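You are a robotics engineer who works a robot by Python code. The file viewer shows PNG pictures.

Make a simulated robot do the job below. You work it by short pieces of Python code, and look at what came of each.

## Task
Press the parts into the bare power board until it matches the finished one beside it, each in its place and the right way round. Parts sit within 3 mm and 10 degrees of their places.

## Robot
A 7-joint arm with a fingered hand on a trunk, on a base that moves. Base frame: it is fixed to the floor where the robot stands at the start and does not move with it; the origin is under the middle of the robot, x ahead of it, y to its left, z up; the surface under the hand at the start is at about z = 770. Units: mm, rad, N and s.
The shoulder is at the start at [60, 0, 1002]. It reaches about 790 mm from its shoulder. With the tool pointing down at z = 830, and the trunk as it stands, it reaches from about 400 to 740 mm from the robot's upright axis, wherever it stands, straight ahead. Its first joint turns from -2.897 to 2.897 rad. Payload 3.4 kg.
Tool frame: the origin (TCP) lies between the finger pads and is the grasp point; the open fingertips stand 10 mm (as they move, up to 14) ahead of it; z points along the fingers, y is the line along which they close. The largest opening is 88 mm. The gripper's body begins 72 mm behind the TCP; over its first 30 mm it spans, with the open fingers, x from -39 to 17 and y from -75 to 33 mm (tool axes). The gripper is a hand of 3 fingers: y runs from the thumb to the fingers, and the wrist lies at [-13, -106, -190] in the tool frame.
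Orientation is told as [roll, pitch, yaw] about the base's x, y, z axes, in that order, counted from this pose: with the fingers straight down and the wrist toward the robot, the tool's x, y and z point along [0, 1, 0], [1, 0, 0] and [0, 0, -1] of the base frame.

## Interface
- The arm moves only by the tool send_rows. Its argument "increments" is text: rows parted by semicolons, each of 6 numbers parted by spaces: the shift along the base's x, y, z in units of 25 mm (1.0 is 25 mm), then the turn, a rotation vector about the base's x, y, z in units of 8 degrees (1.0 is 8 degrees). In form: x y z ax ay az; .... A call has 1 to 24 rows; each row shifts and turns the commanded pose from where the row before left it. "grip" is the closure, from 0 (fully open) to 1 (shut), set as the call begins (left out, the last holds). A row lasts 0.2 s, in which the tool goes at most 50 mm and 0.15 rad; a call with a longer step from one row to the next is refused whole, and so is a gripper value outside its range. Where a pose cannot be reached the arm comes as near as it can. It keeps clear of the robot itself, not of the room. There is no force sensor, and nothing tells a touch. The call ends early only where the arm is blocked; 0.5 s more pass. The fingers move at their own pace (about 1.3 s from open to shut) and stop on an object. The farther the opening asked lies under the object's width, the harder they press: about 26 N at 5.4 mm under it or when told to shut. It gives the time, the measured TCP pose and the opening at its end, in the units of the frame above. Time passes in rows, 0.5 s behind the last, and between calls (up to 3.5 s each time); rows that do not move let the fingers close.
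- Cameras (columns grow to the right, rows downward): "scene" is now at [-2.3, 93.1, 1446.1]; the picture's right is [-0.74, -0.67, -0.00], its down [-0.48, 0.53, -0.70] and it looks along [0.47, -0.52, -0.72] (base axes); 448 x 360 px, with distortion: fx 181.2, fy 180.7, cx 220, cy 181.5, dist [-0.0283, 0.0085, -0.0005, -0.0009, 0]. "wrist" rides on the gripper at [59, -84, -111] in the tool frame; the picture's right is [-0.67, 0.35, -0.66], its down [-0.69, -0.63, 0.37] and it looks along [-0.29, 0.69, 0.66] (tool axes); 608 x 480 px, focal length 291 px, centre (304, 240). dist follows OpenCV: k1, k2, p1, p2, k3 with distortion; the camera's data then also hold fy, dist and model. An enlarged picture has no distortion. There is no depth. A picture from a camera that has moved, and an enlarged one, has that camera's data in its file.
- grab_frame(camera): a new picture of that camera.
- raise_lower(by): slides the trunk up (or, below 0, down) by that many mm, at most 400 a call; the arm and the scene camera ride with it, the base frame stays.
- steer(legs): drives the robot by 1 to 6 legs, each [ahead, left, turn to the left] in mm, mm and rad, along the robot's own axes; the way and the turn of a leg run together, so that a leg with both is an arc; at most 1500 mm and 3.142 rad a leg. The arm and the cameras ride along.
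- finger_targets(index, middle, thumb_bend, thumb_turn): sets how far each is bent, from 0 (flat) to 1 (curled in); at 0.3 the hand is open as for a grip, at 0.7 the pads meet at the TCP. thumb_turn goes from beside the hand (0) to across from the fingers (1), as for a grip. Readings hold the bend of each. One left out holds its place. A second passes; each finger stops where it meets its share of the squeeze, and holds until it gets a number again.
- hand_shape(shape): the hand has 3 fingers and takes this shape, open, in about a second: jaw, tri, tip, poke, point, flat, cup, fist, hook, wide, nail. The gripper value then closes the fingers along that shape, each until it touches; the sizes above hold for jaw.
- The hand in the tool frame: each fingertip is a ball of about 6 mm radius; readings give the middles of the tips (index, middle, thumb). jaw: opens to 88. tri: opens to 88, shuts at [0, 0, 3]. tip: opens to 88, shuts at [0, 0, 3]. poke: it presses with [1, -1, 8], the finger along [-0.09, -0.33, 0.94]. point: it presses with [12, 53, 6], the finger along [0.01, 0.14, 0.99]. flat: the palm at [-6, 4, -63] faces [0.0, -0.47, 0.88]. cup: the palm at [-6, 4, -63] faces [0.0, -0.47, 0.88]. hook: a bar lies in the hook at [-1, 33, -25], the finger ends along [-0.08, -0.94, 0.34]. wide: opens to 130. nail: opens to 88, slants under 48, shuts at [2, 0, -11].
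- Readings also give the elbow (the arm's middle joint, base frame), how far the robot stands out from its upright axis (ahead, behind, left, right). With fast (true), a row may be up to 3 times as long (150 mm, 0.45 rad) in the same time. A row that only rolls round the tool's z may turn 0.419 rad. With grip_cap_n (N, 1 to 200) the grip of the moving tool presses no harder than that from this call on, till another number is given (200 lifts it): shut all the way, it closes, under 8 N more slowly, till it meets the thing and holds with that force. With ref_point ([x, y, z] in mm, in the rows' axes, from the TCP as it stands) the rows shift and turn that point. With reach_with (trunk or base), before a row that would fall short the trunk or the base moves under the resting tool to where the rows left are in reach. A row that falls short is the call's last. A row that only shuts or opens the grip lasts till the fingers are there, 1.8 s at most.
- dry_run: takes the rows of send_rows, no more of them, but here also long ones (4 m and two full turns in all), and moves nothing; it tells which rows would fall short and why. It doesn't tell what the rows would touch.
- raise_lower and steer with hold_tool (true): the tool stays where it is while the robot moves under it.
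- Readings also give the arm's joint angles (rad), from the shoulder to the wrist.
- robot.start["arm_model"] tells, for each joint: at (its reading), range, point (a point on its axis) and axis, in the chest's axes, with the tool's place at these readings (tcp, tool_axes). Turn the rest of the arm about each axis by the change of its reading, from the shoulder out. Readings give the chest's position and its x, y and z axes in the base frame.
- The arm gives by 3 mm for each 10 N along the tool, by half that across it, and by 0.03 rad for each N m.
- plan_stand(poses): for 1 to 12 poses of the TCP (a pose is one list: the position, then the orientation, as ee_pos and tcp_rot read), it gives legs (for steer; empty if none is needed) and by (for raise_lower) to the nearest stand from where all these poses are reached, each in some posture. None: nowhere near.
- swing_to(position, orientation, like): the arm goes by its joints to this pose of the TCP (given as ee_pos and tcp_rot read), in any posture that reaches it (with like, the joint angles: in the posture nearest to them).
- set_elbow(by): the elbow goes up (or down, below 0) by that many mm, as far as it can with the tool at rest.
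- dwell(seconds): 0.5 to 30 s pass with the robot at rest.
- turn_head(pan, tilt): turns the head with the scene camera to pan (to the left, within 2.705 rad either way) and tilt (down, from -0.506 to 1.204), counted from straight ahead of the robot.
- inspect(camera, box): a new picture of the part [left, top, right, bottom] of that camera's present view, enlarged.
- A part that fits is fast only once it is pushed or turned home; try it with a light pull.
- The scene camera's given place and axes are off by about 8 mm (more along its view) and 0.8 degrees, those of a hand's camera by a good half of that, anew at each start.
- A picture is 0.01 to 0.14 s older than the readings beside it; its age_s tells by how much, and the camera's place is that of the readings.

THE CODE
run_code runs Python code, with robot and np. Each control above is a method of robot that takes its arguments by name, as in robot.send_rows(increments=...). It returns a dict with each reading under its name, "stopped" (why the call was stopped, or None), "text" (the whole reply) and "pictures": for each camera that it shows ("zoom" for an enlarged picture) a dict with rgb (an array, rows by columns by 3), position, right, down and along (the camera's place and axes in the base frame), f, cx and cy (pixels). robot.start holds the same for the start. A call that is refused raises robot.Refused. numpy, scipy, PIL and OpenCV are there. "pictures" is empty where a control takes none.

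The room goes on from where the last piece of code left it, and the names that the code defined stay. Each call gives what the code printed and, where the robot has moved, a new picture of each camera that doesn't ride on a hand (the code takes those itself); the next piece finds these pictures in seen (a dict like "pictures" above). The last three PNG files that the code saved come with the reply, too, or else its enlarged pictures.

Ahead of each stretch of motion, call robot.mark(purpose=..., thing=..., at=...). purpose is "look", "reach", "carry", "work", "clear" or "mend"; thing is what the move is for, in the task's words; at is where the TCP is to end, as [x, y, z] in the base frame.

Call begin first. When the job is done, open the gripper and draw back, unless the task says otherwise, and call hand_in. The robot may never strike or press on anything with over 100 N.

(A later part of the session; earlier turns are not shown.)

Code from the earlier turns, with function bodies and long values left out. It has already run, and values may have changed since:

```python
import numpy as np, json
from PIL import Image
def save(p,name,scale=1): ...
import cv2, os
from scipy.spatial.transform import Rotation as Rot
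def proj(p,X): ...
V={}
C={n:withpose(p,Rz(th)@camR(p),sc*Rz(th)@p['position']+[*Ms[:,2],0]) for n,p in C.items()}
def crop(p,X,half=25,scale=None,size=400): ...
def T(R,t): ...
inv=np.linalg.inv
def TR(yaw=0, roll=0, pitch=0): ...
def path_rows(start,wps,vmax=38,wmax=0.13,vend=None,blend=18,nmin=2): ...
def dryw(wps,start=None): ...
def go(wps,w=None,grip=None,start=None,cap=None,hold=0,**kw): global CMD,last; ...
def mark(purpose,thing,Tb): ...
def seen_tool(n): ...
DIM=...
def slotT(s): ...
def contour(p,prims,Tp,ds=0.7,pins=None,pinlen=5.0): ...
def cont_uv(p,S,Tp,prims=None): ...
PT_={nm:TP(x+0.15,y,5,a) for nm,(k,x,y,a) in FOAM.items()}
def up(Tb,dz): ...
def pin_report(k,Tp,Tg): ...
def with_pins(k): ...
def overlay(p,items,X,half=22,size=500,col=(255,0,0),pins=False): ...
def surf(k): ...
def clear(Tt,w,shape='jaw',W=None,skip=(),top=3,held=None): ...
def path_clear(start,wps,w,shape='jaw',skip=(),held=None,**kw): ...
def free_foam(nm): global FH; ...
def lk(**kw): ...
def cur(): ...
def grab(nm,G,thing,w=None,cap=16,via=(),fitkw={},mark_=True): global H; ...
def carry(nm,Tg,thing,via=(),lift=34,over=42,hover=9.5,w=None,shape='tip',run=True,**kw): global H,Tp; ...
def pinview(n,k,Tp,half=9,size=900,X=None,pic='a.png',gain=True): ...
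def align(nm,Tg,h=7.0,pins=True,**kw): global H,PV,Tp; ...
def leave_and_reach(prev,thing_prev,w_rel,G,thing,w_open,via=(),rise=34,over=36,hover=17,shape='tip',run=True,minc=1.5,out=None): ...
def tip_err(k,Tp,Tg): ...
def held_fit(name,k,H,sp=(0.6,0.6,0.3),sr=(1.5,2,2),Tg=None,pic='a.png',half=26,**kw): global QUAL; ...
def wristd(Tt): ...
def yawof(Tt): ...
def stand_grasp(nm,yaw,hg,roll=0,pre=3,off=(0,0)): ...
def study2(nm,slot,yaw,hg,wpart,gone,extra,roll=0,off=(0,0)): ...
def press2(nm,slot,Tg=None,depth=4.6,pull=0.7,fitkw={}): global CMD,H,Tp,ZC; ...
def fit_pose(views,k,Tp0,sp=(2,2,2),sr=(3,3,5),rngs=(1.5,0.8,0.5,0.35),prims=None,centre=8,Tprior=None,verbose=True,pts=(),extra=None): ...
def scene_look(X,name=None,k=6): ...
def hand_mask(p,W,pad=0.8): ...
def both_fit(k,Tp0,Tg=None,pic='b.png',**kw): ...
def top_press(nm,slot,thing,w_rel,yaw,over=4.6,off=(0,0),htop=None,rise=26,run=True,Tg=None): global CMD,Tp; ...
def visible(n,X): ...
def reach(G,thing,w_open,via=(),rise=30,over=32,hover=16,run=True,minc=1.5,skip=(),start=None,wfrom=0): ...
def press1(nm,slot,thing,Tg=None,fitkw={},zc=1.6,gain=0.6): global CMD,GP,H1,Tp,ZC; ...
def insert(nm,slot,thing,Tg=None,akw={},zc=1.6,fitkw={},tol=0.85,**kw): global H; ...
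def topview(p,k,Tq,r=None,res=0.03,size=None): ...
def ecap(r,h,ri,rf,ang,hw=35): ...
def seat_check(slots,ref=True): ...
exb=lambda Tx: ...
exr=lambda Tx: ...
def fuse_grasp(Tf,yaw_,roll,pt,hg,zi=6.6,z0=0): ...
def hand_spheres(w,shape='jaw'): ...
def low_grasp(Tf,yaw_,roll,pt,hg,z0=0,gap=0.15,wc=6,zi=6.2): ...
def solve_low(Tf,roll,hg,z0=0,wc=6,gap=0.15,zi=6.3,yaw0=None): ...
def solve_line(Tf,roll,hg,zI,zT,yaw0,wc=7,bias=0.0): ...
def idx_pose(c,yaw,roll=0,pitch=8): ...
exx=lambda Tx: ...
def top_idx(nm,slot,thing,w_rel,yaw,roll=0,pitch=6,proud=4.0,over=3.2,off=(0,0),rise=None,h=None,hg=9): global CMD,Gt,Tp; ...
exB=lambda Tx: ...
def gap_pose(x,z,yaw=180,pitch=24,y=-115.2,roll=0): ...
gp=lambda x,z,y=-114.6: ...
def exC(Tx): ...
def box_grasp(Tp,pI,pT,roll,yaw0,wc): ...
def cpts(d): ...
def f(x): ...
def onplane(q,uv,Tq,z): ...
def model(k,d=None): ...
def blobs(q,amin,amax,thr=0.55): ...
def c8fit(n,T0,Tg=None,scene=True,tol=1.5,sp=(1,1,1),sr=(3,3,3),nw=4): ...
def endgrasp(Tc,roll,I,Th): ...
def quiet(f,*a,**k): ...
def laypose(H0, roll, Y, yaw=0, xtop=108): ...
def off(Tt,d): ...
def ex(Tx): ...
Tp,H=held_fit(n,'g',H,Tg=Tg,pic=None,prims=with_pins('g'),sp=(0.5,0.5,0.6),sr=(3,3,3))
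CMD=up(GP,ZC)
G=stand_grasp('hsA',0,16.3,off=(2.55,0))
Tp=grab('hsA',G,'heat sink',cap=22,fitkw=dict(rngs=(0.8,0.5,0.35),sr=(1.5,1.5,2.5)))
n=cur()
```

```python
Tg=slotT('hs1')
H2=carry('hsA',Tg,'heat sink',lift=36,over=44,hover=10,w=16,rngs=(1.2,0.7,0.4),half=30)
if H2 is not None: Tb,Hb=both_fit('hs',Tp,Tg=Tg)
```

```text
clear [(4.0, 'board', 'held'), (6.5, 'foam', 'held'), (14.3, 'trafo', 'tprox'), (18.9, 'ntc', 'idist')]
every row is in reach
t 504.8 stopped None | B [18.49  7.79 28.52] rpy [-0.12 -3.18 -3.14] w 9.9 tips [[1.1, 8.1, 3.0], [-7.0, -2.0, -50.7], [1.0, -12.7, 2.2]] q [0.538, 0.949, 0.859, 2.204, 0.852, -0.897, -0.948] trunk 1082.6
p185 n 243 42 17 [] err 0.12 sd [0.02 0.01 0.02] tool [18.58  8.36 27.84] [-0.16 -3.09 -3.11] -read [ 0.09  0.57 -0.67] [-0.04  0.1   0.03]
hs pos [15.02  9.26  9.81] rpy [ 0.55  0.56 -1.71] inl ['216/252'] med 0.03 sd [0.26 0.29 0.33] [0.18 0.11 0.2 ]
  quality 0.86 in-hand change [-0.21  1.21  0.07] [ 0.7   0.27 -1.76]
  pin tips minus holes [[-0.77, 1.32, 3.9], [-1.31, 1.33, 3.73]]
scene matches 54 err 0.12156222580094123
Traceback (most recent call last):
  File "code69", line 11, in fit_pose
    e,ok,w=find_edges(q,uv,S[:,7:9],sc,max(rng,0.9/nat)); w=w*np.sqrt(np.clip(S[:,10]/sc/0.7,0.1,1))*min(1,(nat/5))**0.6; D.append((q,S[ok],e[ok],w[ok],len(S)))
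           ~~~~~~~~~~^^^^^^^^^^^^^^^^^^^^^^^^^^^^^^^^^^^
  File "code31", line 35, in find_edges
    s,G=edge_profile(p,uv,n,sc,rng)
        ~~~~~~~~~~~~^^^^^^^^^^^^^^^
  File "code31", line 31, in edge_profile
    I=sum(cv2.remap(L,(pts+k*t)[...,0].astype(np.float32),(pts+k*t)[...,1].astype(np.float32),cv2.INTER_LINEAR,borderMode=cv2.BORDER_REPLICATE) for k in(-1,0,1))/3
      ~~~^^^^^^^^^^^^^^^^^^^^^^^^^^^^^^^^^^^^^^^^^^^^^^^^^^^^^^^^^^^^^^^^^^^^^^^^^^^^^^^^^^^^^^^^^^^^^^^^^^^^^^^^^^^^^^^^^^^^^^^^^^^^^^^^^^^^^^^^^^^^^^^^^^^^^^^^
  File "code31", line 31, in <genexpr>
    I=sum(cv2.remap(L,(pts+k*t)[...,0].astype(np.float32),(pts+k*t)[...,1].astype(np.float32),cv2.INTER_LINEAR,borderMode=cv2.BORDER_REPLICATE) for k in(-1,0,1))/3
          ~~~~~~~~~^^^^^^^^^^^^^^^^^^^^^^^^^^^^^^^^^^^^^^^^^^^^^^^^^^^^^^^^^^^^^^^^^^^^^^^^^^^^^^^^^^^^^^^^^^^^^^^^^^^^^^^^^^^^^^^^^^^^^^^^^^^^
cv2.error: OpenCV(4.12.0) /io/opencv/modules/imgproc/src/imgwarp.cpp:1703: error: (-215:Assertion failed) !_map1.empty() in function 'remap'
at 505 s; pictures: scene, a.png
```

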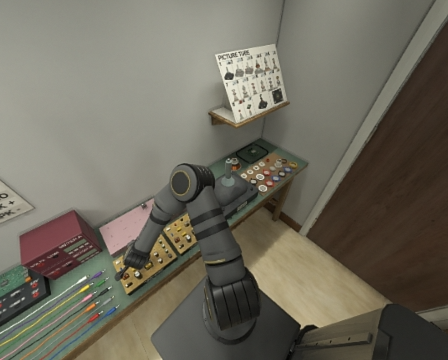

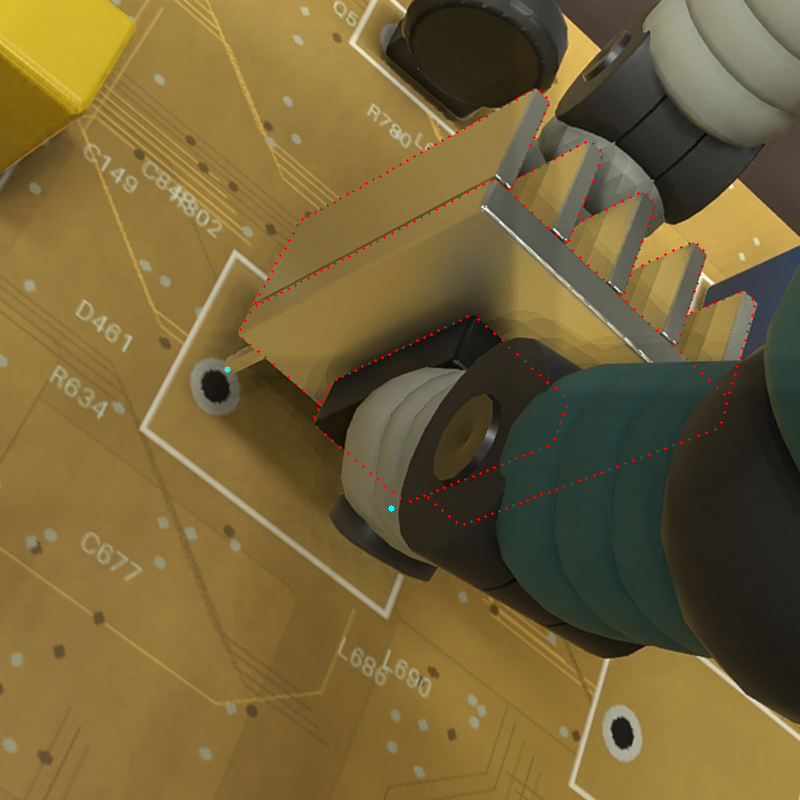

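```python
H=H2; H2=align('hsA',Tg,h=7.3,prims=with_pins('hs'),sp=(0.6,0.6,0.4),sr=(1.2,1.2,1.2),rngs=(0.9,0.5,0.3)); print(tip_err('hs',Tp,Tg),inv(Tg)@Tp); pinview(cur(),'hs',Tp,X=(Tp@[2,2,10,1])[:3],half=24)
```

```text
t 505.8 stopped None | B [18.4   6.87 25.72] rpy [-0.81 -3.81 -1.82] w 9.9 tips [[1.1, 8.1, 3.0], [-7.0, -2.0, -50.7], [1.0, -12.7, 2.2]] q [0.538, 0.955, 0.846, 2.208, 0.815, -0.895, -0.948] trunk 1082.6
p186 n 239 39 21 [] err 0.13 sd [0.02 0.01 0.02] tool [19.41  7.11 25.71] [-0.69 -3.73 -1.69] -read [ 1.01  0.24 -0.01] [0.12 0.07 0.15]
hs pos [15.87  7.95  7.78] rpy [ 0.22 -0.14 -0.32] inl ['234/272'] med 0.03 sd [0.21 0.28 0.32] [0.19 0.11 0.22]
  quality 0.86 in-hand change [-0.15  0.19  0.15] [ 0.21 -0.06 -0.01]
  pin tips minus holes [[-0.06, -0.03, 1.82], [-0.16, -0.03, 1.75]]
0.16404522769430713 [[ 1.    0.01 -0.   -0.13]
 [-0.01  1.   -0.   -0.05]
 [ 0.    0.    1.    7.78]
 [ 0.    0.    0.    1.  ]]
at 506 s; pictures: scene, a.png
```

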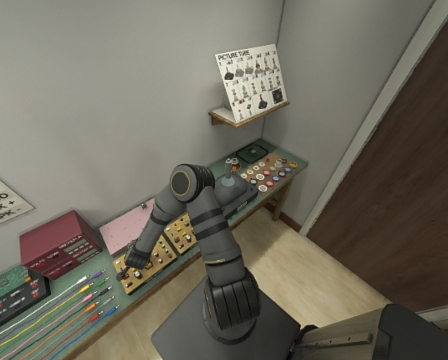

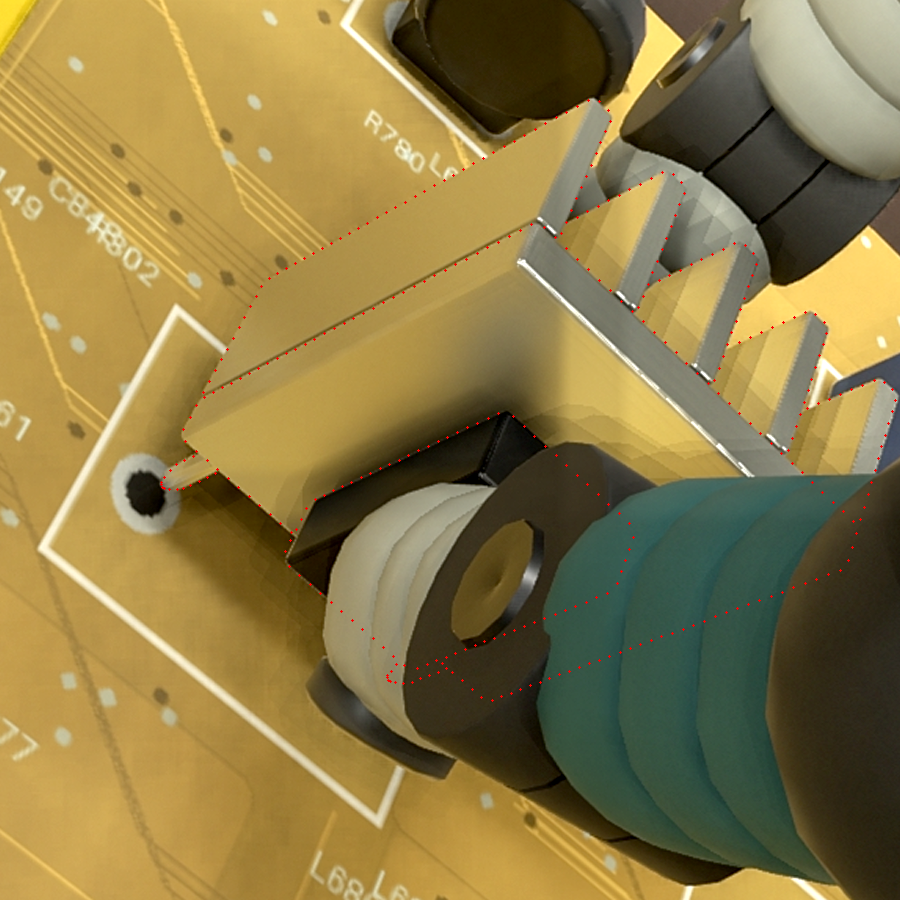

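```python
H=H2; ok=press1('hsA','hs1','heat sink'); print(ok,(seen_tool(cur())-CMD)[:3,3])
if ok: print(press2('hsA','hs1',depth=5.2,pull=0.8))
```

```text
t 507.2 stopped None | B [19.01  7.65 21.22] rpy [-0.69 -3.81 -1.14] w 9.8 tips [[1.1, 8.1, 3.0], [-7.0, -2.0, -50.7], [1.0, -12.7, 2.2]] q [0.531, 0.969, 0.834, 2.201, 0.794, -0.894, -0.944] trunk 1082.6
p187 n 228 24 19 [] err 0.10 sd [0.03 0.02 0.03] tool [19.37  7.46 21.23] [-0.72 -3.79 -1.14] -read [ 0.36 -0.19  0.01] [-0.03  0.03 -0.01]
hs pos [15.7   8.09  4.22] rpy [-0.74  0.21  0.25] inl ['222/255'] med 0.02 sd [0.21 0.3  0.31] [0.2  0.11 0.23]
  quality 0.87 in-hand change [-0.14 -0.16  0.91] [-0.93  0.4   0.03]
  pin tips minus holes [[-0.36, 0.01, -1.9], [-0.28, 0.02, -1.67]]
True [-0.14  0.26  1.71]
t 508.9 stopped None | B [19.56  7.31 18.12] rpy [-0.69 -3.7  -1.14] w 9.8 tips [[1.1, 8.1, 3.0], [-7.0, -2.0, -50.7], [1.0, -12.7, 2.2]] q [0.525, 0.976, 0.826, 2.197, 0.787, -0.894, -0.937] trunk 1082.4
p188 n 216 23 16 [] err 0.10 sd [0.03 0.02 0.03] tool [19.45  7.25 17.91] [-0.73 -3.7  -1.12] -read [-0.11 -0.06 -0.21] [-0.04 -0.    0.01]
SEAT hs [ 0.03 -0.01  0.09] [0.16 0.25 0.16] quality 0.93
hand below command 0.81
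True
at 509 s; pictures: scene, a.png
```

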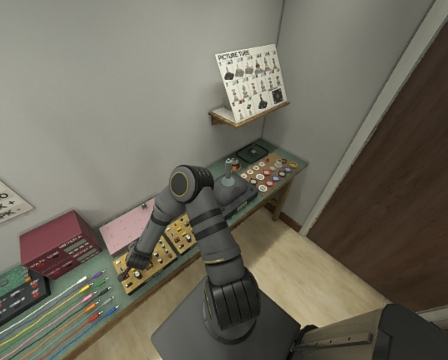

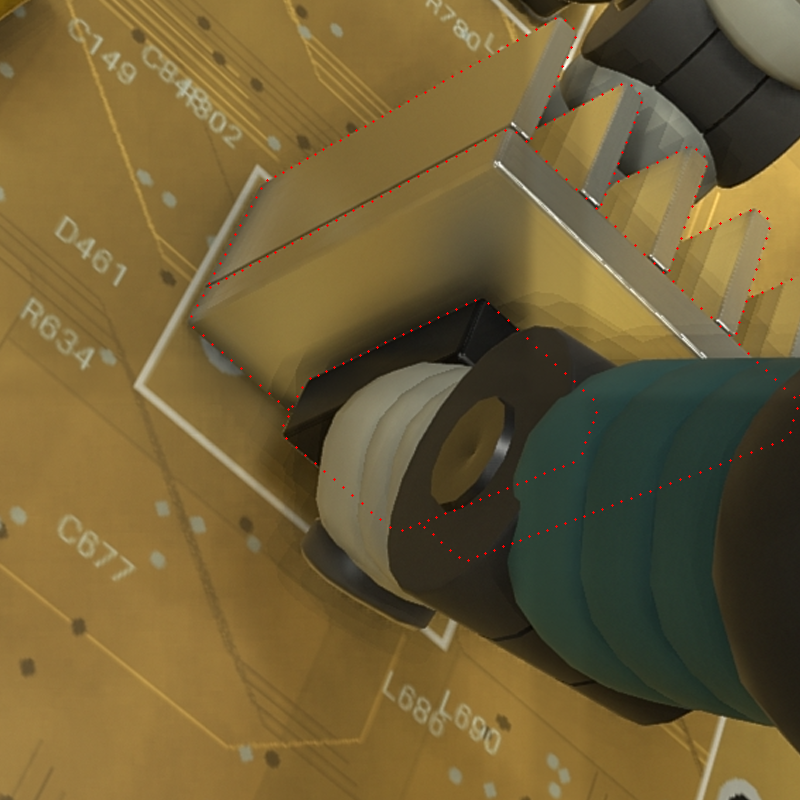

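```python
Tg=slotT('hs2'); G=stand_grasp('hsB',0,24.6,off=(3.9,0)); P=Tg@inv(PT_['hsB'])@G; print(yawof(P),wristd(P),clear(P,19,'tip',skip=('hsB',),top=4))
print([(inv(PT_['hsB'])@G@np.r_[t,1])[:3] for t in ([1,8.5,3],[-0.3,-10,2.3])])
S_=CMD
for sg in (1,-1):
    vs=[T(TR(sg*a,0,-3),G[:3,3]+(P[:3,3]-G[:3,3])*a/180+[0,0,45]) for a in (45,90,135)]
    print(sg,[wristd(t) for t in vs],dryw([up(S_,35),up(G,40),G,up(G,36)]+vs+[up(P,40),up(P,-4)],start=S_))
print(robot.start['arm_model'] if False else [j['range'] for j in robot.start['arm_model']['joints']] if 'joints' in robot.start['arm_model'] else robot.start['arm_model'])
```

```text
178 525 [(6.6, 'bB', 'imid'), (8.9, 'relay', 'tdist'), (15.3, 'board', 'nail'), (26.0, 'hsA', 'mcurl')]
[array([-5.62, -0.3 , 24.8 ]), array([12.93,  0.42, 24.53])]
1 [497, 525, 541] every row is in reach
-1 [486, 522, 547] every row is in reach
{'at': [0.57264, -0.24714, -0.15813, 2.19126, 0.55711, 0.77056, -1.05732], 'range': [[-2.86234, 2.86234], [-1.46608, 2.05949], [-2.56563, 2.56563], [0.03491, 2.56563], [-2.86234, 2.86234], [-2.00713, 2.00713], [-3.00197, 3.00197]], 'point': [[60.6, -0.3, -153.2], [60.7, -0.3, 0.3], [44.7, 10.0, 76.1], [32.0, 11.8, 261.1], [110.6, -57.8, 256.3], [259.5, -185.9, 178.6], [301.5, -185.9, 122.7]], 'axis': [[-0.0007, 0.0003, -1.0], [0.5418, 0.8405, -0.0001], [-0.205, 0.1322, 0.9698], [0.6634, 0.7473, 0.0383], [0.7046, -0.6067, -0.3679], [0.6962, 0.4909, 0.5237], [0.6011, 0.0002, -0.7992]], 'slides': [False, False, False, False, False, False, False], 'tcp': [365.2, -173.2, -11.3], 'tool_axes': [[0.0002, 1.0, 0.0004], [1.0, -0.0002, -0.0009], [-0.0009, 0.0004, -1.0]]}
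at 509 s; pictures: scene
```

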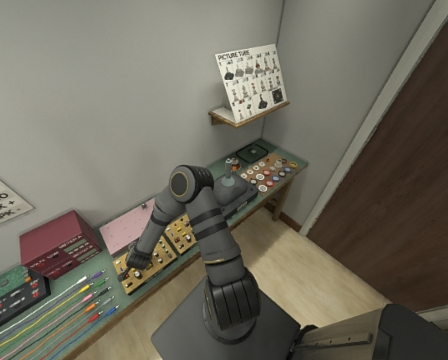

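```python
n=leave_and_reach('hsA','heat sink',24,G,'second heat sink',24,rise=38,over=32,hover=15)
if n:
    X=(PT_['hsB']@[3,0,14,1])[:3]; qs=scene_look(X); save(overlay(qs,[('hs',PT_['hsB'])],X,half=30,size=600),'b.png')
    save(overlay(C[n],[('hs',PT_['hsB'])],X,half=34,size=800),'a.png')
```

```text
release [(5.7, 'trafo', 'tprox'), (10.4, 'ntc', 'imid'), (22.6, 'xA', 'tIP')] path [(8.6, 'hsB', 'tdist'), (12.6, 'trafo', 'tIP'), (16.2, 'board', 'nail'), (16.2, 'ntc', 'itip')] every row is in reach
t 510.5 stopped None | B [19.27  8.08 18.42] rpy [-0.69 -3.81 -1.14] w 23.6 tips [[-0.3, 17.6, 4.5], [-7.3, -2.9, -41.7], [0.2, -18.7, 2.6]] q [0.524, 0.974, 0.827, 2.199, 0.789, -0.895, -0.937] trunk 1082.6
t 513.2 stopped None | B [ 246.31 -116.85   47.44] rpy [ 0.28 -3.24 -1.77] w 23.6 tips [[-0.3, 17.6, 4.5], [-7.6, -3.0, -39.8], [0.2, -18.7, 2.6]] q [0.538, 1.218, 0.721, 1.199, 1.658, -0.44, -2.189] trunk 1081.8
p189 n 0 0 11 [] err 0.16 sd [0.14 0.09 0.1 ] tool [ 246.59 -116.52   47.58] [ 0.28 -3.2  -1.81] -read [0.28 0.34 0.14] [-0.    0.04 -0.04]
scene matches 46 err 0.07008155084486375
at 513 s; pictures: scene, b.png, a.png
```

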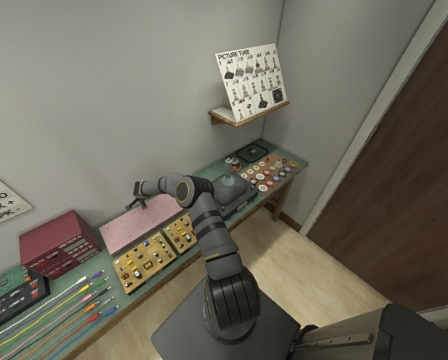

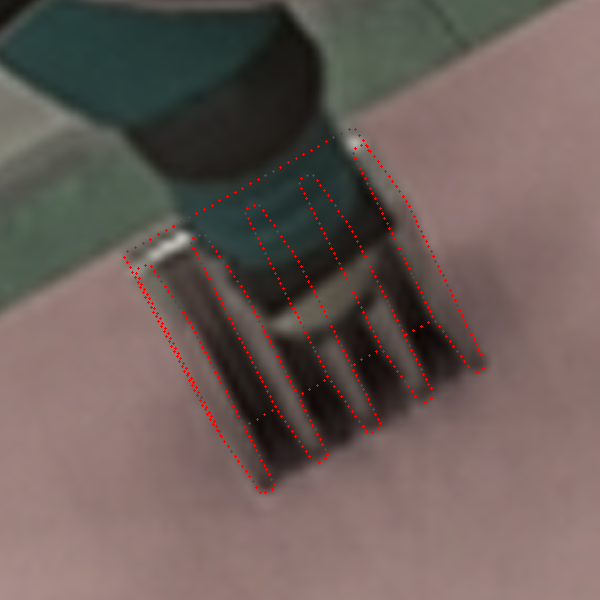

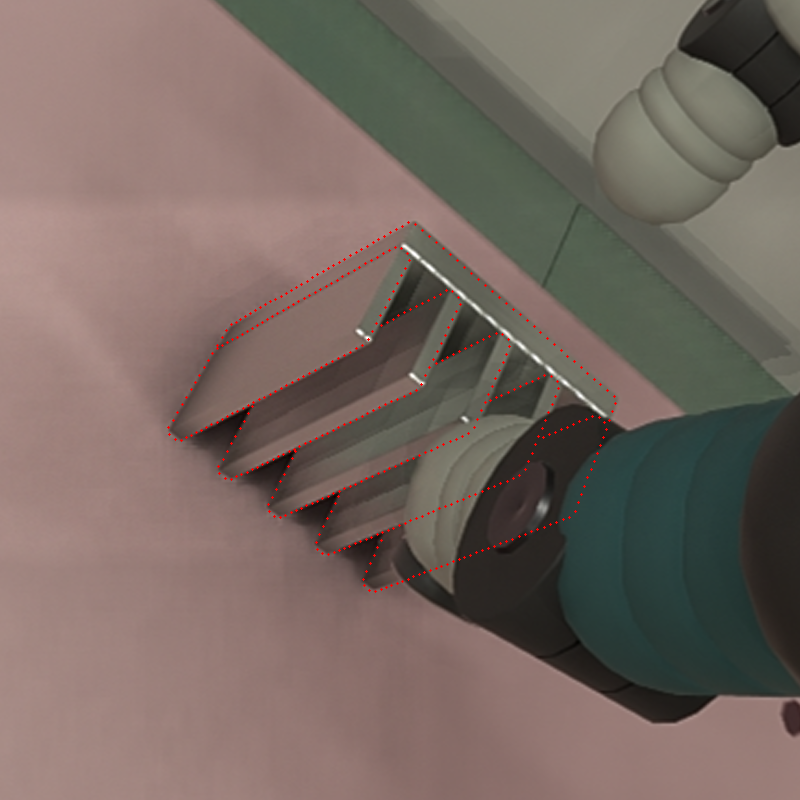

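```python
G=stand_grasp('hsB',0,24.0,off=(3.9,0)); print(clear(G,24,'tip',skip=()))
Tp=grab('hsB',G,'second heat sink',cap=22,fitkw=dict(rngs=(0.8,0.5,0.35),sr=(1.5,1.5,2.5))); n=cur(); print(inv(PT_['hsB'])@Tp,[(inv(H)@np.r_[t,1])[:3] for t in V[n]['tips']])
save(overlay(C[n+'z'],[('hs',Tp)],(Tp@[3,0,13,1])[:3],half=27,size=800),'b.png')
```

```text
[(3.7, 'hsB', 'tdist'), (14.6, 'foam', 'nail'), (28.3, 'wall', 'iprox')]
t 514.0 stopped None | B [ 247.4  -117.54   32.24] rpy [-0.12 -2.89 -1.77] w 23.6 tips [[-0.3, 17.6, 4.5], [-7.6, -3.0, -39.8], [0.2, -18.7, 2.6]] q [0.515, 1.26, 0.7, 1.162, 1.639, -0.429, -2.178] trunk 1081.8
t 515.3 stopped None | B [ 248.48 -116.4    32.34] rpy [-0.23 -2.95 -1.71] w 12.2 tips [[1.3, 9.3, 2.6], [-6.5, -2.9, -43.2], [1.9, -10.3, 0.6]] q [0.515, 1.26, 0.7, 1.161, 1.637, -0.428, -2.176] trunk 1081.8
p190 n 0 0 11 [] err 0.12 sd [0.12 0.08 0.1 ] tool [ 248.72 -116.51   31.47] [-0.13 -2.96 -1.74] -read [ 0.23 -0.1  -0.88] [ 0.1  -0.01 -0.02]
hs pos [ 251.4  -116.19    5.08] rpy [ -0.41   1.57 179.19] inl ['158/292'] med 0.09 sd [0.21 0.34 0.44] [0.15 0.11 0.19]
  part in tool [ 0.46  1.31 26.49] u [-0.01  0.02 -1.  ] y [-1.    0.02  0.01]
[[ 1.    0.01  0.03 -1.25]
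 [-0.01  1.    0.01  0.19]
 [-0.03 -0.01  1.    0.08]
 [ 0.    0.    0.    1.  ]] [array([-7.42, -0.96, 24.07]), array([ 6.  ,  6.17, 69.63]), array([12.21, -1.89, 25.59])]
at 515 s; pictures: scene, b.png
```

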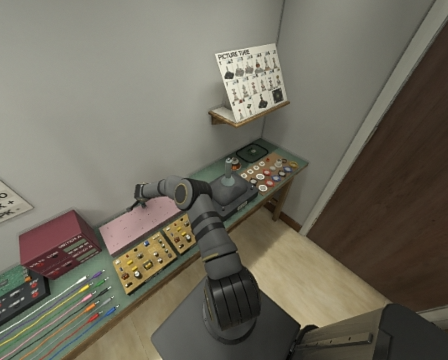

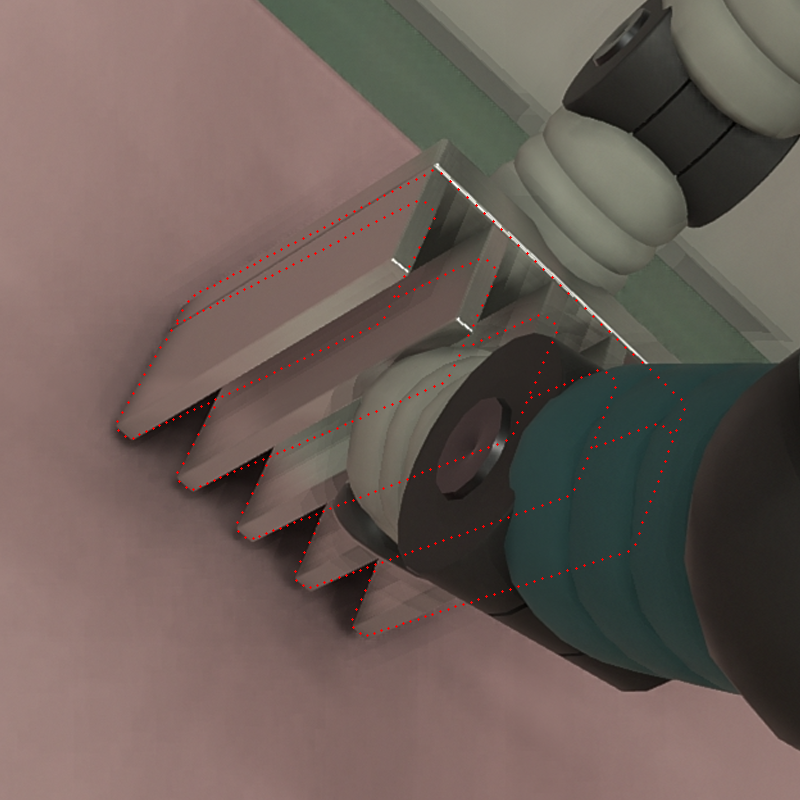

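```python
q=crop(C[n+'z'],(Tp@[3,0,13,1])[:3],27,size=800); d=DIM['hs']
pts=[(q,(-d[0],-d[1],d[2]),(446,139),0.25),(q,(d[0],-d[1],d[2]),(435,165),0.25),(q,(d[3],-d[1],d[2]),(392,260),0.25),(q,(d[3],-d[1]+1.44,d[2]),(408,272),0.25),(q,(d[3],-d[1]/2-0.36,d[2]),(457,319),0.25),(q,(d[3],-d[1],0),(116,429),0.25),(q,(d[3],d[1],0),(368,636),0.3)]
Tp=fit_pose([C[n+'z']],'hs',PT_['hsB'],sp=(2,2,1),sr=(6,6,6),pts=pts,rngs=(0.6,0.4,0.3)); H=inv(seen_tool(n))@Tp; print(inv(PT_['hsB'])@Tp,[(inv(H)@np.r_[t,1])[:3] for t in V[n]['tips']])
save(overlay(C[n+'z'],[('hs',Tp)],(Tp@[3,0,13,1])[:3],half=27,size=800),'b.png'); P=Tg@inv(H); print(yawof(P),wristd(P),clear(P,19,'tip',skip=('hsB',),top=4))
```

```text
hs pos [ 250.57 -115.99    4.72] rpy [ -0.53  -6.7  178.81] inl ['255/312'] med 0.04 sd [0.14 0.4  0.3 ] [0.34 0.19 0.38]
[[ 0.99  0.02 -0.12 -0.42]
 [-0.02  1.    0.01 -0.01]
 [ 0.12 -0.01  0.99 -0.28]
 [ 0.    0.    0.    1.  ]] [array([-4.66, -0.88, 25.34]), array([15.12,  6.28, 68.52]), array([14.99, -1.66, 24.02])]
180 550 [(5.3, 'relay', 'tIP'), (9.1, 'bB', 'idist'), (12.1, 'board', 'nail'), (25.9, 'hsA', 'mcurl')]
at 515 s; pictures: b.png
```

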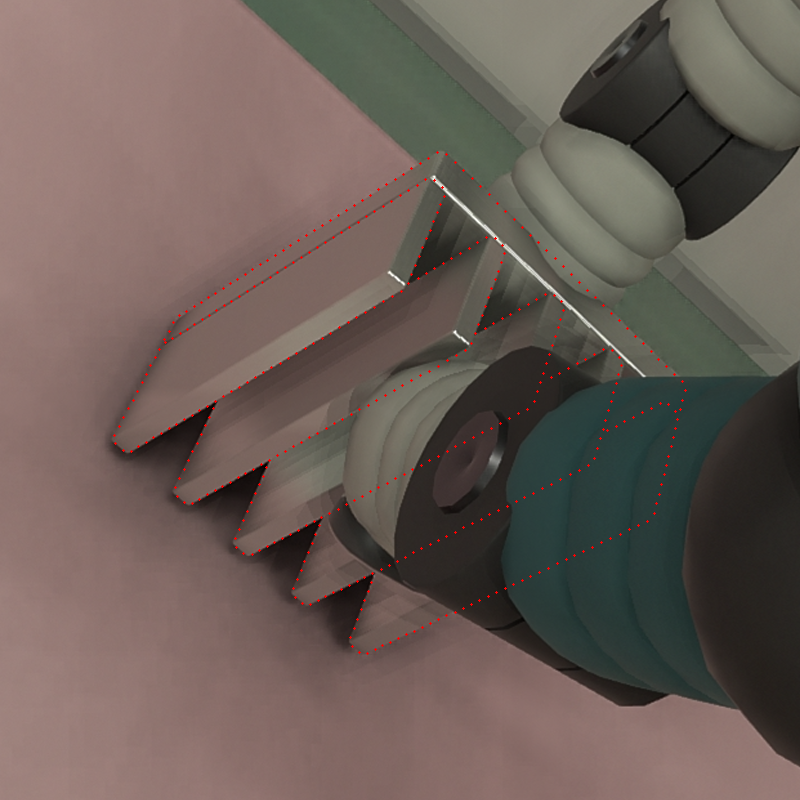

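```python
PT_['hsB']=Tp.copy(); S_=seen_tool(cur()); H_nom=inv(S_)@Tp
u=Tp[:3,2]; P=Tg@inv(H); 
vs=[T(TR(a,0,-3-5*a/180),S_[:3,3]+(P[:3,3]-S_[:3,3])*(a/180)**0.8+[0,0,52]) for a in (45,90,135)]
wps=[off(S_,u*9),off(S_,u*9+[0,0,24])]+vs+[up(P,42),up(P,12)]
pc=path_clear(up(S_,9),wps[1:],15,'tip',skip=('hsB',),held=('hs',H),blend=14,vmax=36); dr=dryw(wps+[up(P,-4)],start=S_); print(pc,dr)
if pc[0][0]>1.5 and 'every row' in dr:
    mark('carry','second heat sink',P); go(wps,start=S_,blend=14,vmax=36); n=lk(); free_foam('hsB')
    Tp,H2=held_fit(n,'hs',H,Tg=Tg,sp=(1.5,1.5,1),sr=(3,5,3),rngs=(1.5,0.8,0.4),half=30)
```

```text
[(6.0, 'board', 'held'), (6.5, 'foam', 'held'), (14.4, 'relay', 'nail'), (16.7, 'bB', 'itip')] would fall short: row 3, 4, 5, 6, 7, 8 (row 3: joint 7 at its end (1 is at the shoulder); short by 32.0 mm and 0.314 rad; another posture of the arm reaches the last pose; with reach_with the robot looks for a place from which the rows are in reach)
at 515 s; pictures: scene
```

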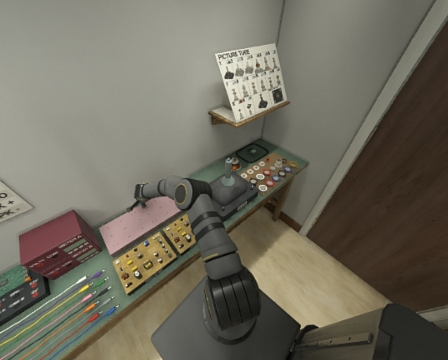

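```python
def mkpath(sg,ex):
    return [off(S_,u*9),off(S_,u*9+[0,0,24])]+[T(TR(sg*a,0,-3-5*a/180),S_[:3,3]+(P[:3,3]-S_[:3,3])*(a/180)**ex+[0,0,52]) for a in (20,45,90,135)]+[up(P,42),up(P,12)]
for sg,ex in ((-1,0.8),(-1,0.5),(1,0.5),(1,0.3)):
    wps=mkpath(sg,ex); Ts=path_rows(S_,wps+[up(P,-4)],blend=14,vmax=36); k_=int(np.ceil(len(Ts)/23)); Ts=Ts[::k_]+[Ts[-1]]
    print(sg,ex,[wristd(t) for t in wps],dryw(Ts[1:],start=S_))
```

```text
-1 0.8 [515, 511, 473, 469, 512, 551, 543, 547] every row is in reach
-1 0.5 [515, 511, 438, 435, 488, 537, 543, 547] every row is in reach
1 0.5 [515, 511, 442, 437, 479, 525, 543, 547] would fall short: row 4, 5, 6, 7, 8, 9, 10, 11, 12, 13, 14, 15 (row 4: joint 7 at its end (1 is at the shoulder); short by 16.0 mm and 0.175 rad; another posture of the arm reaches the last pose; with reach_with the robot looks for a place from which the rows are in reach)
1 0.3 [515, 511, 400, 399, 454, 514, 543, 547] every row is in reach
at 515 s; pictures: scene
```

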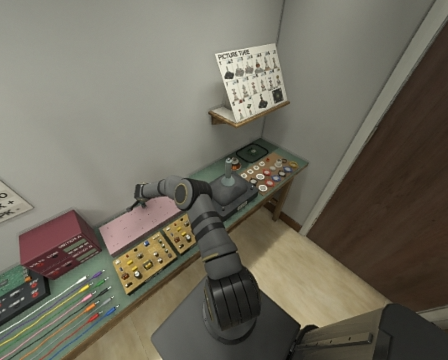

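```python
wps=mkpath(-1,0.7)
Cn=T(np.eye(3),Tg[:3,3]+[0,0,24])
alt=[Cn@T(Rot.from_rotvec(np.radians(r)).as_matrix(),[0,0,0])@inv(Cn)@up(P,-5) for r in ((0,4,0),(0,-7,0),(5,0,0),(-5,0,0))]
pc=path_clear(up(S_,9),wps[1:],15,'tip',skip=('hsB',),held=('hs',H),blend=14,vmax=36); dr=dryw(wps+alt,start=S_); print(pc,dr)
if pc[0][0]>1.5 and 'every row' in dr:
    mark('carry','second heat sink',P); go(wps,start=S_,blend=14,vmax=36); n=lk(); free_foam('hsB')
    Tp,H2=held_fit(n,'hs',H,Tg=Tg,sp=(1.5,1.5,1),sr=(3,5,3),rngs=(1.5,0.8,0.4),half=30)
```

```text
[(6.0, 'board', 'held'), (6.5, 'foam', 'held'), (14.4, 'relay', 'nail'), (16.7, 'bB', 'itip')] every row is in reach
t 522.6 stopped None | B [ 17.22 -40.47  38.72] rpy [ -0.4   -9.71 179.69] w 6.3 tips [[2.1, 2.1, 1.1], [-7.0, -2.7, -48.9], [-1.8, -9.6, 0.8]] q [0.26, 1.421, 0.759, 0.864, 2.644, -1.838, 0.449] trunk 1082.6
p191 n 249 24 0 [] err 0.13 sd [0.03 0.02 0.03] tool [ 17.4  -40.04  38.19] [ -0.34  -9.74 179.73] -read [ 0.18  0.43 -0.53] [-0.06  0.03  0.05]
hs pos [ 13.64 -40.95  11.78] rpy [-2.58 -2.83  1.14] inl ['84/298'] med 0.12 sd [0.33 1.   0.72] [0.55 0.33 0.56]
p191 inl 0.32 pos [ 11.92 -38.34  11.89] rpy [ -0.76   3.4  -18.09] change [-0.48  2.16  0.06] [  0.07   3.45 -18.3 ]
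  quality 0.27 in-hand change [ 1.23 -0.46 -0.06] [-2.3  -2.94  0.82]
  pin tips minus holes [[-0.22, -1.23, 5.39], [0.1, -1.21, 6.2]]
at 523 s; pictures: scene, a.png
```

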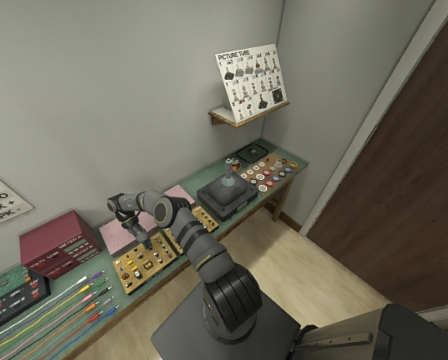

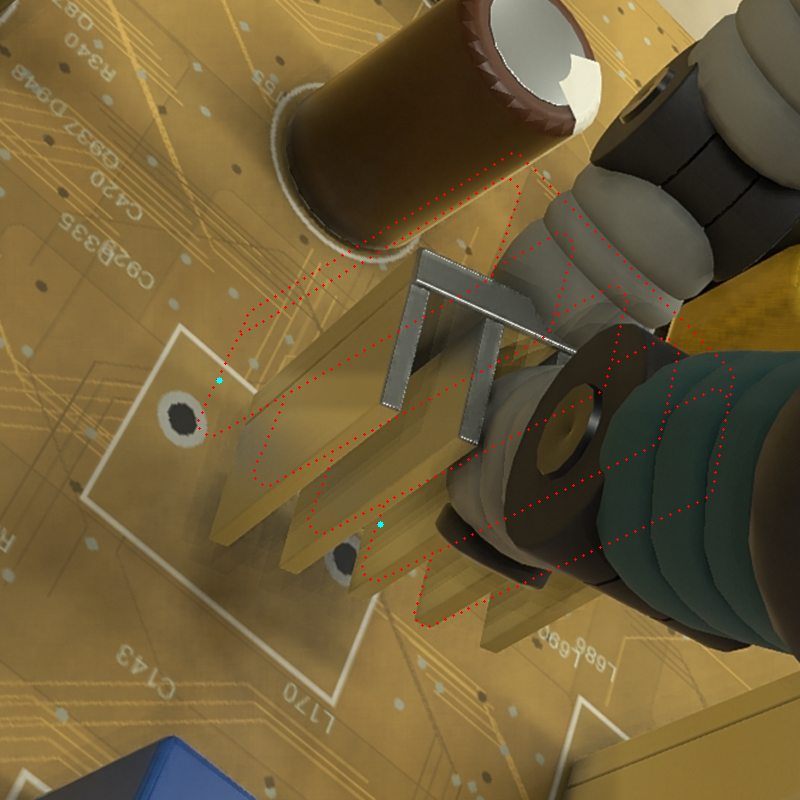

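```python
q=crop(C[n+'z'],(Tp@[0,0,5,1])[:3],30,size=800); h_=d[2]; x_=d[3]
pts=[(q,(-d[0],-12,h_),(423,248),0.2),(q,(d[0],-12,h_),(414,281),0.2),(q,(x_,-12,h_),(381,403),0.2),(q,(x_,-10.56,h_),(399,410),0.2),(q,(x_,-6.36,h_),(459,437),0.2),(q,(x_,-4.92,h_),(477,444),0.2),(q,(x_,-12,0),(210,540),0.2),(q,(x_,-6.36,0),(279,568),0.2),(q,(x_,10.56,0),(481,646),0.2),(q,(x_,12,0),(497,653),0.2)]
Tp=fit_pose([C[n+'z']],'hs',Tp,sp=(8,8,8),sr=(25,25,25),pts=pts,rngs=(0.5,0.3)); Tp,H=both_fit('hs',Tp,Tg=Tg,sp=(2,2,2),sr=(4,4,4),pts=pts,rngs=(0.8,0.5,0.35)); print(inv(Tg)@Tp,[(inv(H)@np.r_[t,1])[:3] for t in V[n]['tips']])
save(overlay(C[n+'z'],[('hs',Tp)],(Tp@[3,0,13,1])[:3],half=27,size=800,pins=True),'a.png'); P=Tg@inv(H); print(yawof(P),wristd(P),P,clear(P,14,'tip',skip=('hsB',),top=4))
```

```text
hs pos [ 13.82 -36.27  10.73] rpy [12.42  7.06 13.18] inl ['242/280'] med 0.02 sd [0.14 0.29 0.27] [0.25 0.18 0.5 ]
scene matches 103 err 0.07000227722354738
hs pos [ 13.82 -36.27  10.72] rpy [12.42  7.07 13.19] inl ['239/280', '7/142'] med 0.02 sd [0.14 0.28 0.27] [0.24 0.17 0.48]
  pin tips minus holes [[-2.95, 4.43, 6.83], [0.59, 5.21, 2.99]]
[[ 0.97 -0.2   0.17 -0.18]
 [ 0.23  0.96 -0.18  3.73]
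 [-0.12  0.21  0.97 10.72]
 [ 0.    0.    0.    1.  ]] [array([-3.34, -0.16, 27.18]), array([ 5.46, 15.96, 74.81]), array([ 8.94,  0.88, 26.8 ])]
166 521 [[ -0.23  -0.97  -0.04  13.23]
 [ -0.96   0.23  -0.17 -38.45]
 [  0.18  -0.    -0.98  27.9 ]
 [  0.     0.     0.     1.  ]] [(7.3, 'bB', 'idist'), (14.4, 'relay', 'tIP'), (16.5, 'board', 'nail'), (19.6, 'trafo', 'imid')]
at 523 s; pictures: b.png, a.png
```

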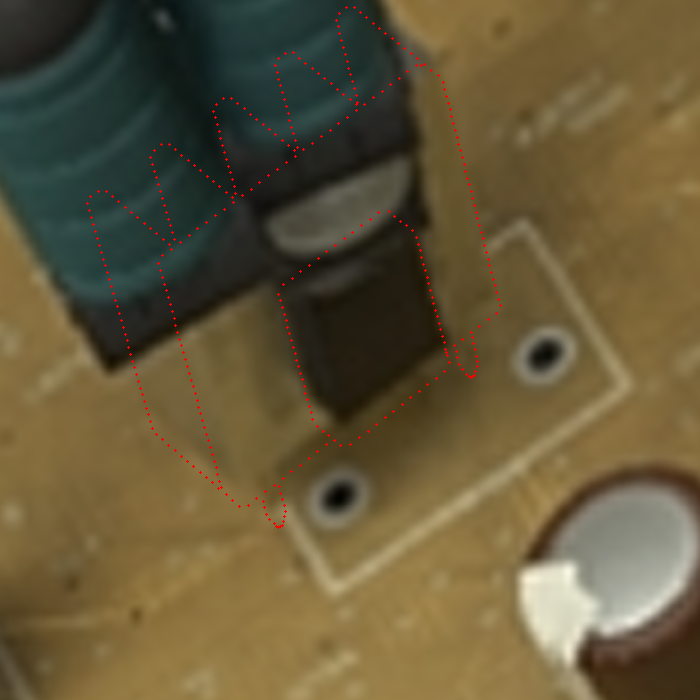

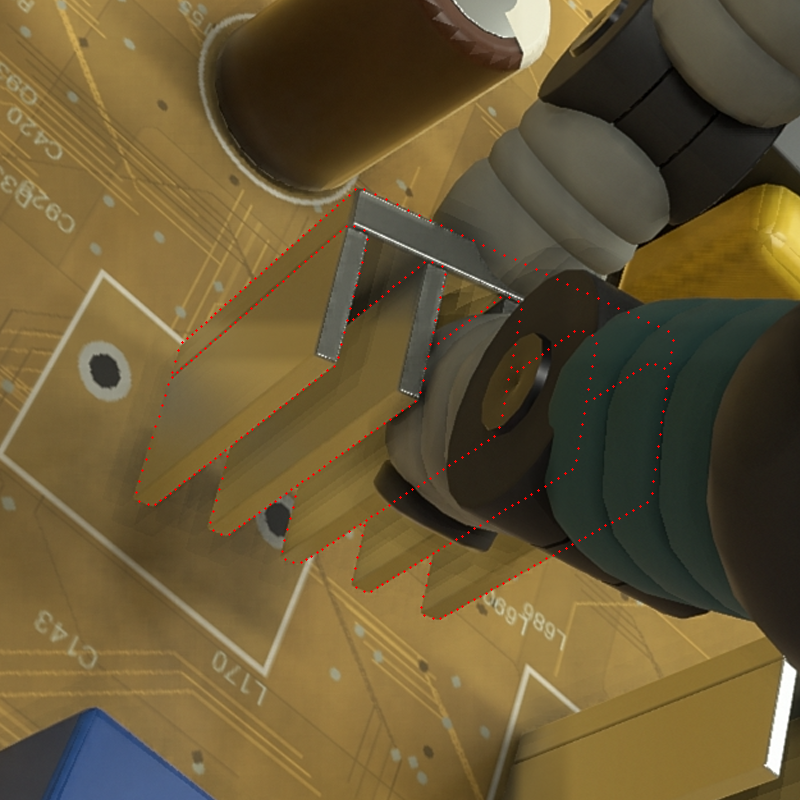

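```python
S_=seen_tool(cur()); wps=[up(P,8.6)]
print(path_clear(S_,wps,8,'tip',skip=('hsB',),held=('hs',H),vmax=10,wmax=0.07),dryw(wps+[up(P,-5)],start=S_))
mark('carry','second heat sink',P); go(wps,start=S_,vmax=10,wmax=0.07); n=lk()
Tp,H2=held_fit(n,'hs',H,Tg=Tg,sp=(0.8,0.8,0.8),sr=(2.5,2.5,2.5),rngs=(1.0,0.6,0.35),pic=None); print(inv(Tg)@Tp)
save(overlay(C[n+'z'],[('hs',Tp)],(Tp@[3,0,11,1])[:3],half=27,size=800,pins=True),'a.png')
qs=scene_look(Tp[:3,3]); save(overlay(qs,[('hs',Tp)],(Tp@[0,0,6,1])[:3],half=24,size=700,pins=True),'b.png')
```

```text
[(2.5, 'board', 'held'), (13.4, 'bB', 'idist'), (18.3, 'relay', 'held'), (18.9, 'hsA', 'held')] every row is in reach
t 524.9 stopped None | B [ 14.62 -37.15  36.52] rpy [  9.79   0.32 166.4 ] w 6.0 tips [[2.1, 2.1, 1.1], [-7.0, -2.7, -48.9], [-0.7, -9.5, 0.5]] q [0.356, 1.323, 0.834, 1.124, 2.56, -1.621, 0.836] trunk 1082.4
p192 n 294 26 0 [] err 0.13 sd [0.04 0.03 0.03] tool [ 13.85 -37.72  36.73] [  9.79   0.23 166.36] -read [-0.77 -0.57  0.21] [ 0.02  0.08 -0.04]
hs pos [ 14.85 -39.89   8.85] rpy [-0.17 -0.87 -3.66] inl ['203/291'] med 0.02 sd [0.16 0.54 0.45] [0.29 0.16 0.51]
  quality 0.83 in-hand change [ 0.1  -0.75  0.02] [-0.46 -0.6  -3.59]
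  pin tips minus holes [[1.52, 0.07, 2.82], [0.37, 0.11, 2.87]]
[[ 1.    0.06 -0.01  0.85]
 [-0.06  1.    0.    0.11]
 [ 0.02 -0.    1.    8.85]
 [ 0.    0.    0.    1.  ]]
scene matches 116 err 0.07329757606909396
at 525 s; pictures: scene, a.png, b.png
```

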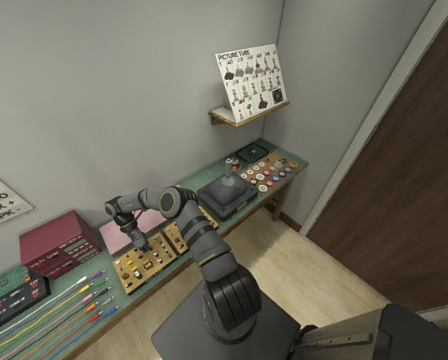

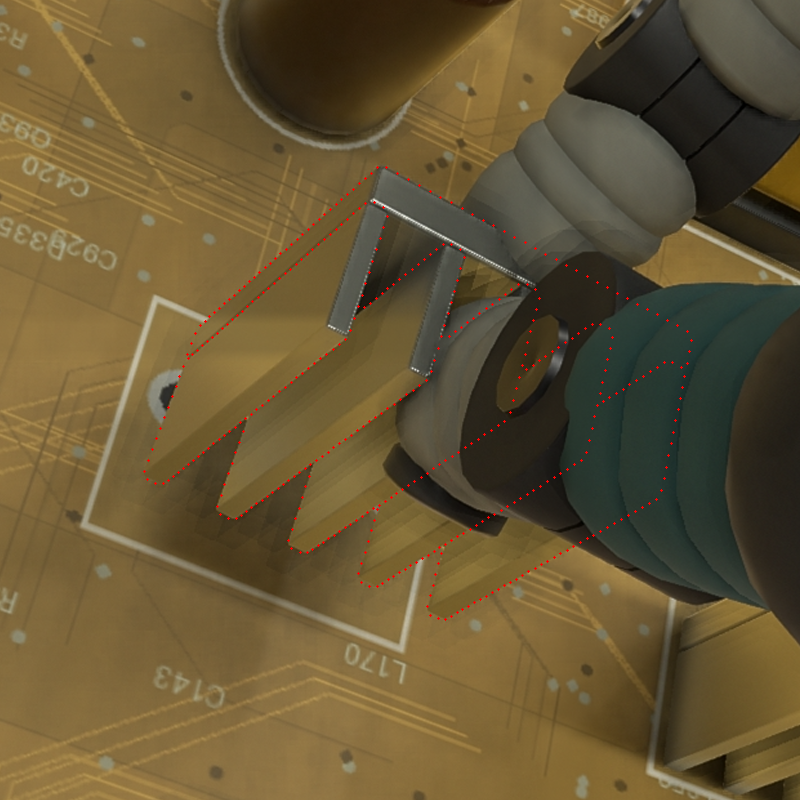

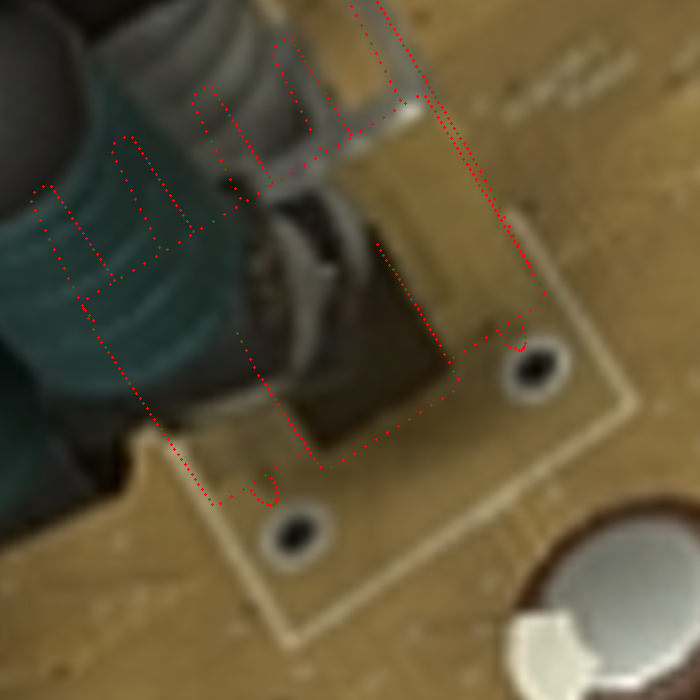

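```python
T1=slotT('hs1'); q1=scene_look(T1[:3,3]+[0,0,8])
def big(p,X,Tq,half=16):
    q=crop(p,X,half,size=750); im=q['rgb'].astype(np.float32); lo,hi=np.percentile(im,1),np.percentile(im,99.7); im=(((im-lo)/(hi-lo)).clip(0,1)**0.8*255).astype(np.uint8).copy()
    uv,_=cont_uv(q,contour(q,with_pins('hs'),Tq,ds=1.0),Tq)
    for u,v in uv: cv2.circle(im,(int(u),int(v)),1,(255,0,0),-1)
    return q,im
qa,ia=big(q1,(T1@[0,0,12,1])[:3],T1,19); qb,ib=big(qs,(Tp@[0,0,12,1])[:3],Tp,19)
Image.fromarray(np.hstack([ia,ib])).save('a.png'); print(C[n+'z']['position'],qs['position'])
```

```text
scene matches 112 err 0.0899068063456282
[ 88.17 -93.04 148.15] [-436.42  -44.95  755.33]
at 525 s; pictures: a.png
```

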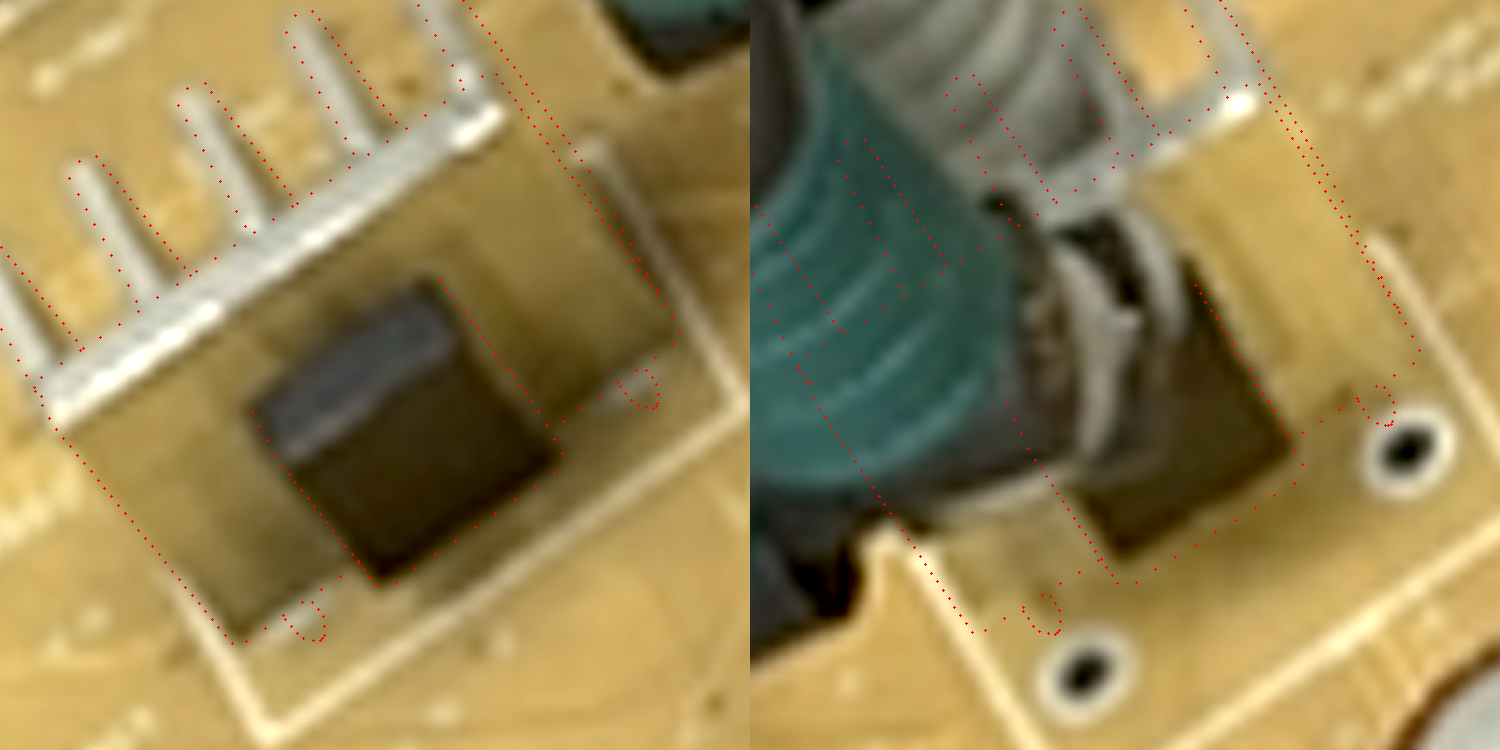

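```python
PA=[(-5.53,4.95,3.17),(-5.53,-4.95,3.17),(-1.38,-12,27.55)]
ga=[(380,583),(558,462),(500,117)]; he=[(372,559),(544,453),(505,101)]
bias=[proj(qa,(T1@np.r_[p,1])[:3])-g for p,g in zip(PA,ga)]; print(bias)
pts=[(qb,p,np.array(h)+b,0.12) for p,h,b in zip(PA,he,bias)]
Tq=fit_pose([C[n+'z']],'hs',Tp,sp=(2,2,2),sr=(3,3,3),pts=pts,rngs=(0.5,0.35)); pin_report('hs',Tq,Tg); print([proj(qb,(Tq@np.r_[p,1])[:3])-uv for _,p,uv,_ in pts])
qb,ib=big(qs,(Tp@[0,0,12,1])[:3],Tq,19); _,ic=big(C[n+'z'],(Tp@[4,0,14,1])[:3],Tq,21); Image.fromarray(np.hstack([ic,ib])).save('a.png')
```

```text
[array([ 2.94, 10.55]), array([10.7 ,  2.21]), array([15.86, -6.92])]
hs pos [ 15.17 -40.28  10.  ] rpy [-0.16 -0.02 -3.38] inl ['242/296'] med 0.04 sd [0.14 0.25 0.25] [0.06 0.04 0.08]
  pin tips minus holes [[1.71, -0.32, 3.98], [0.65, -0.29, 4.03]]
[array([-4.19,  1.78]), array([ 1.58, -0.82]), array([ 2.  , -0.31])]
at 525 s; pictures: a.png
```

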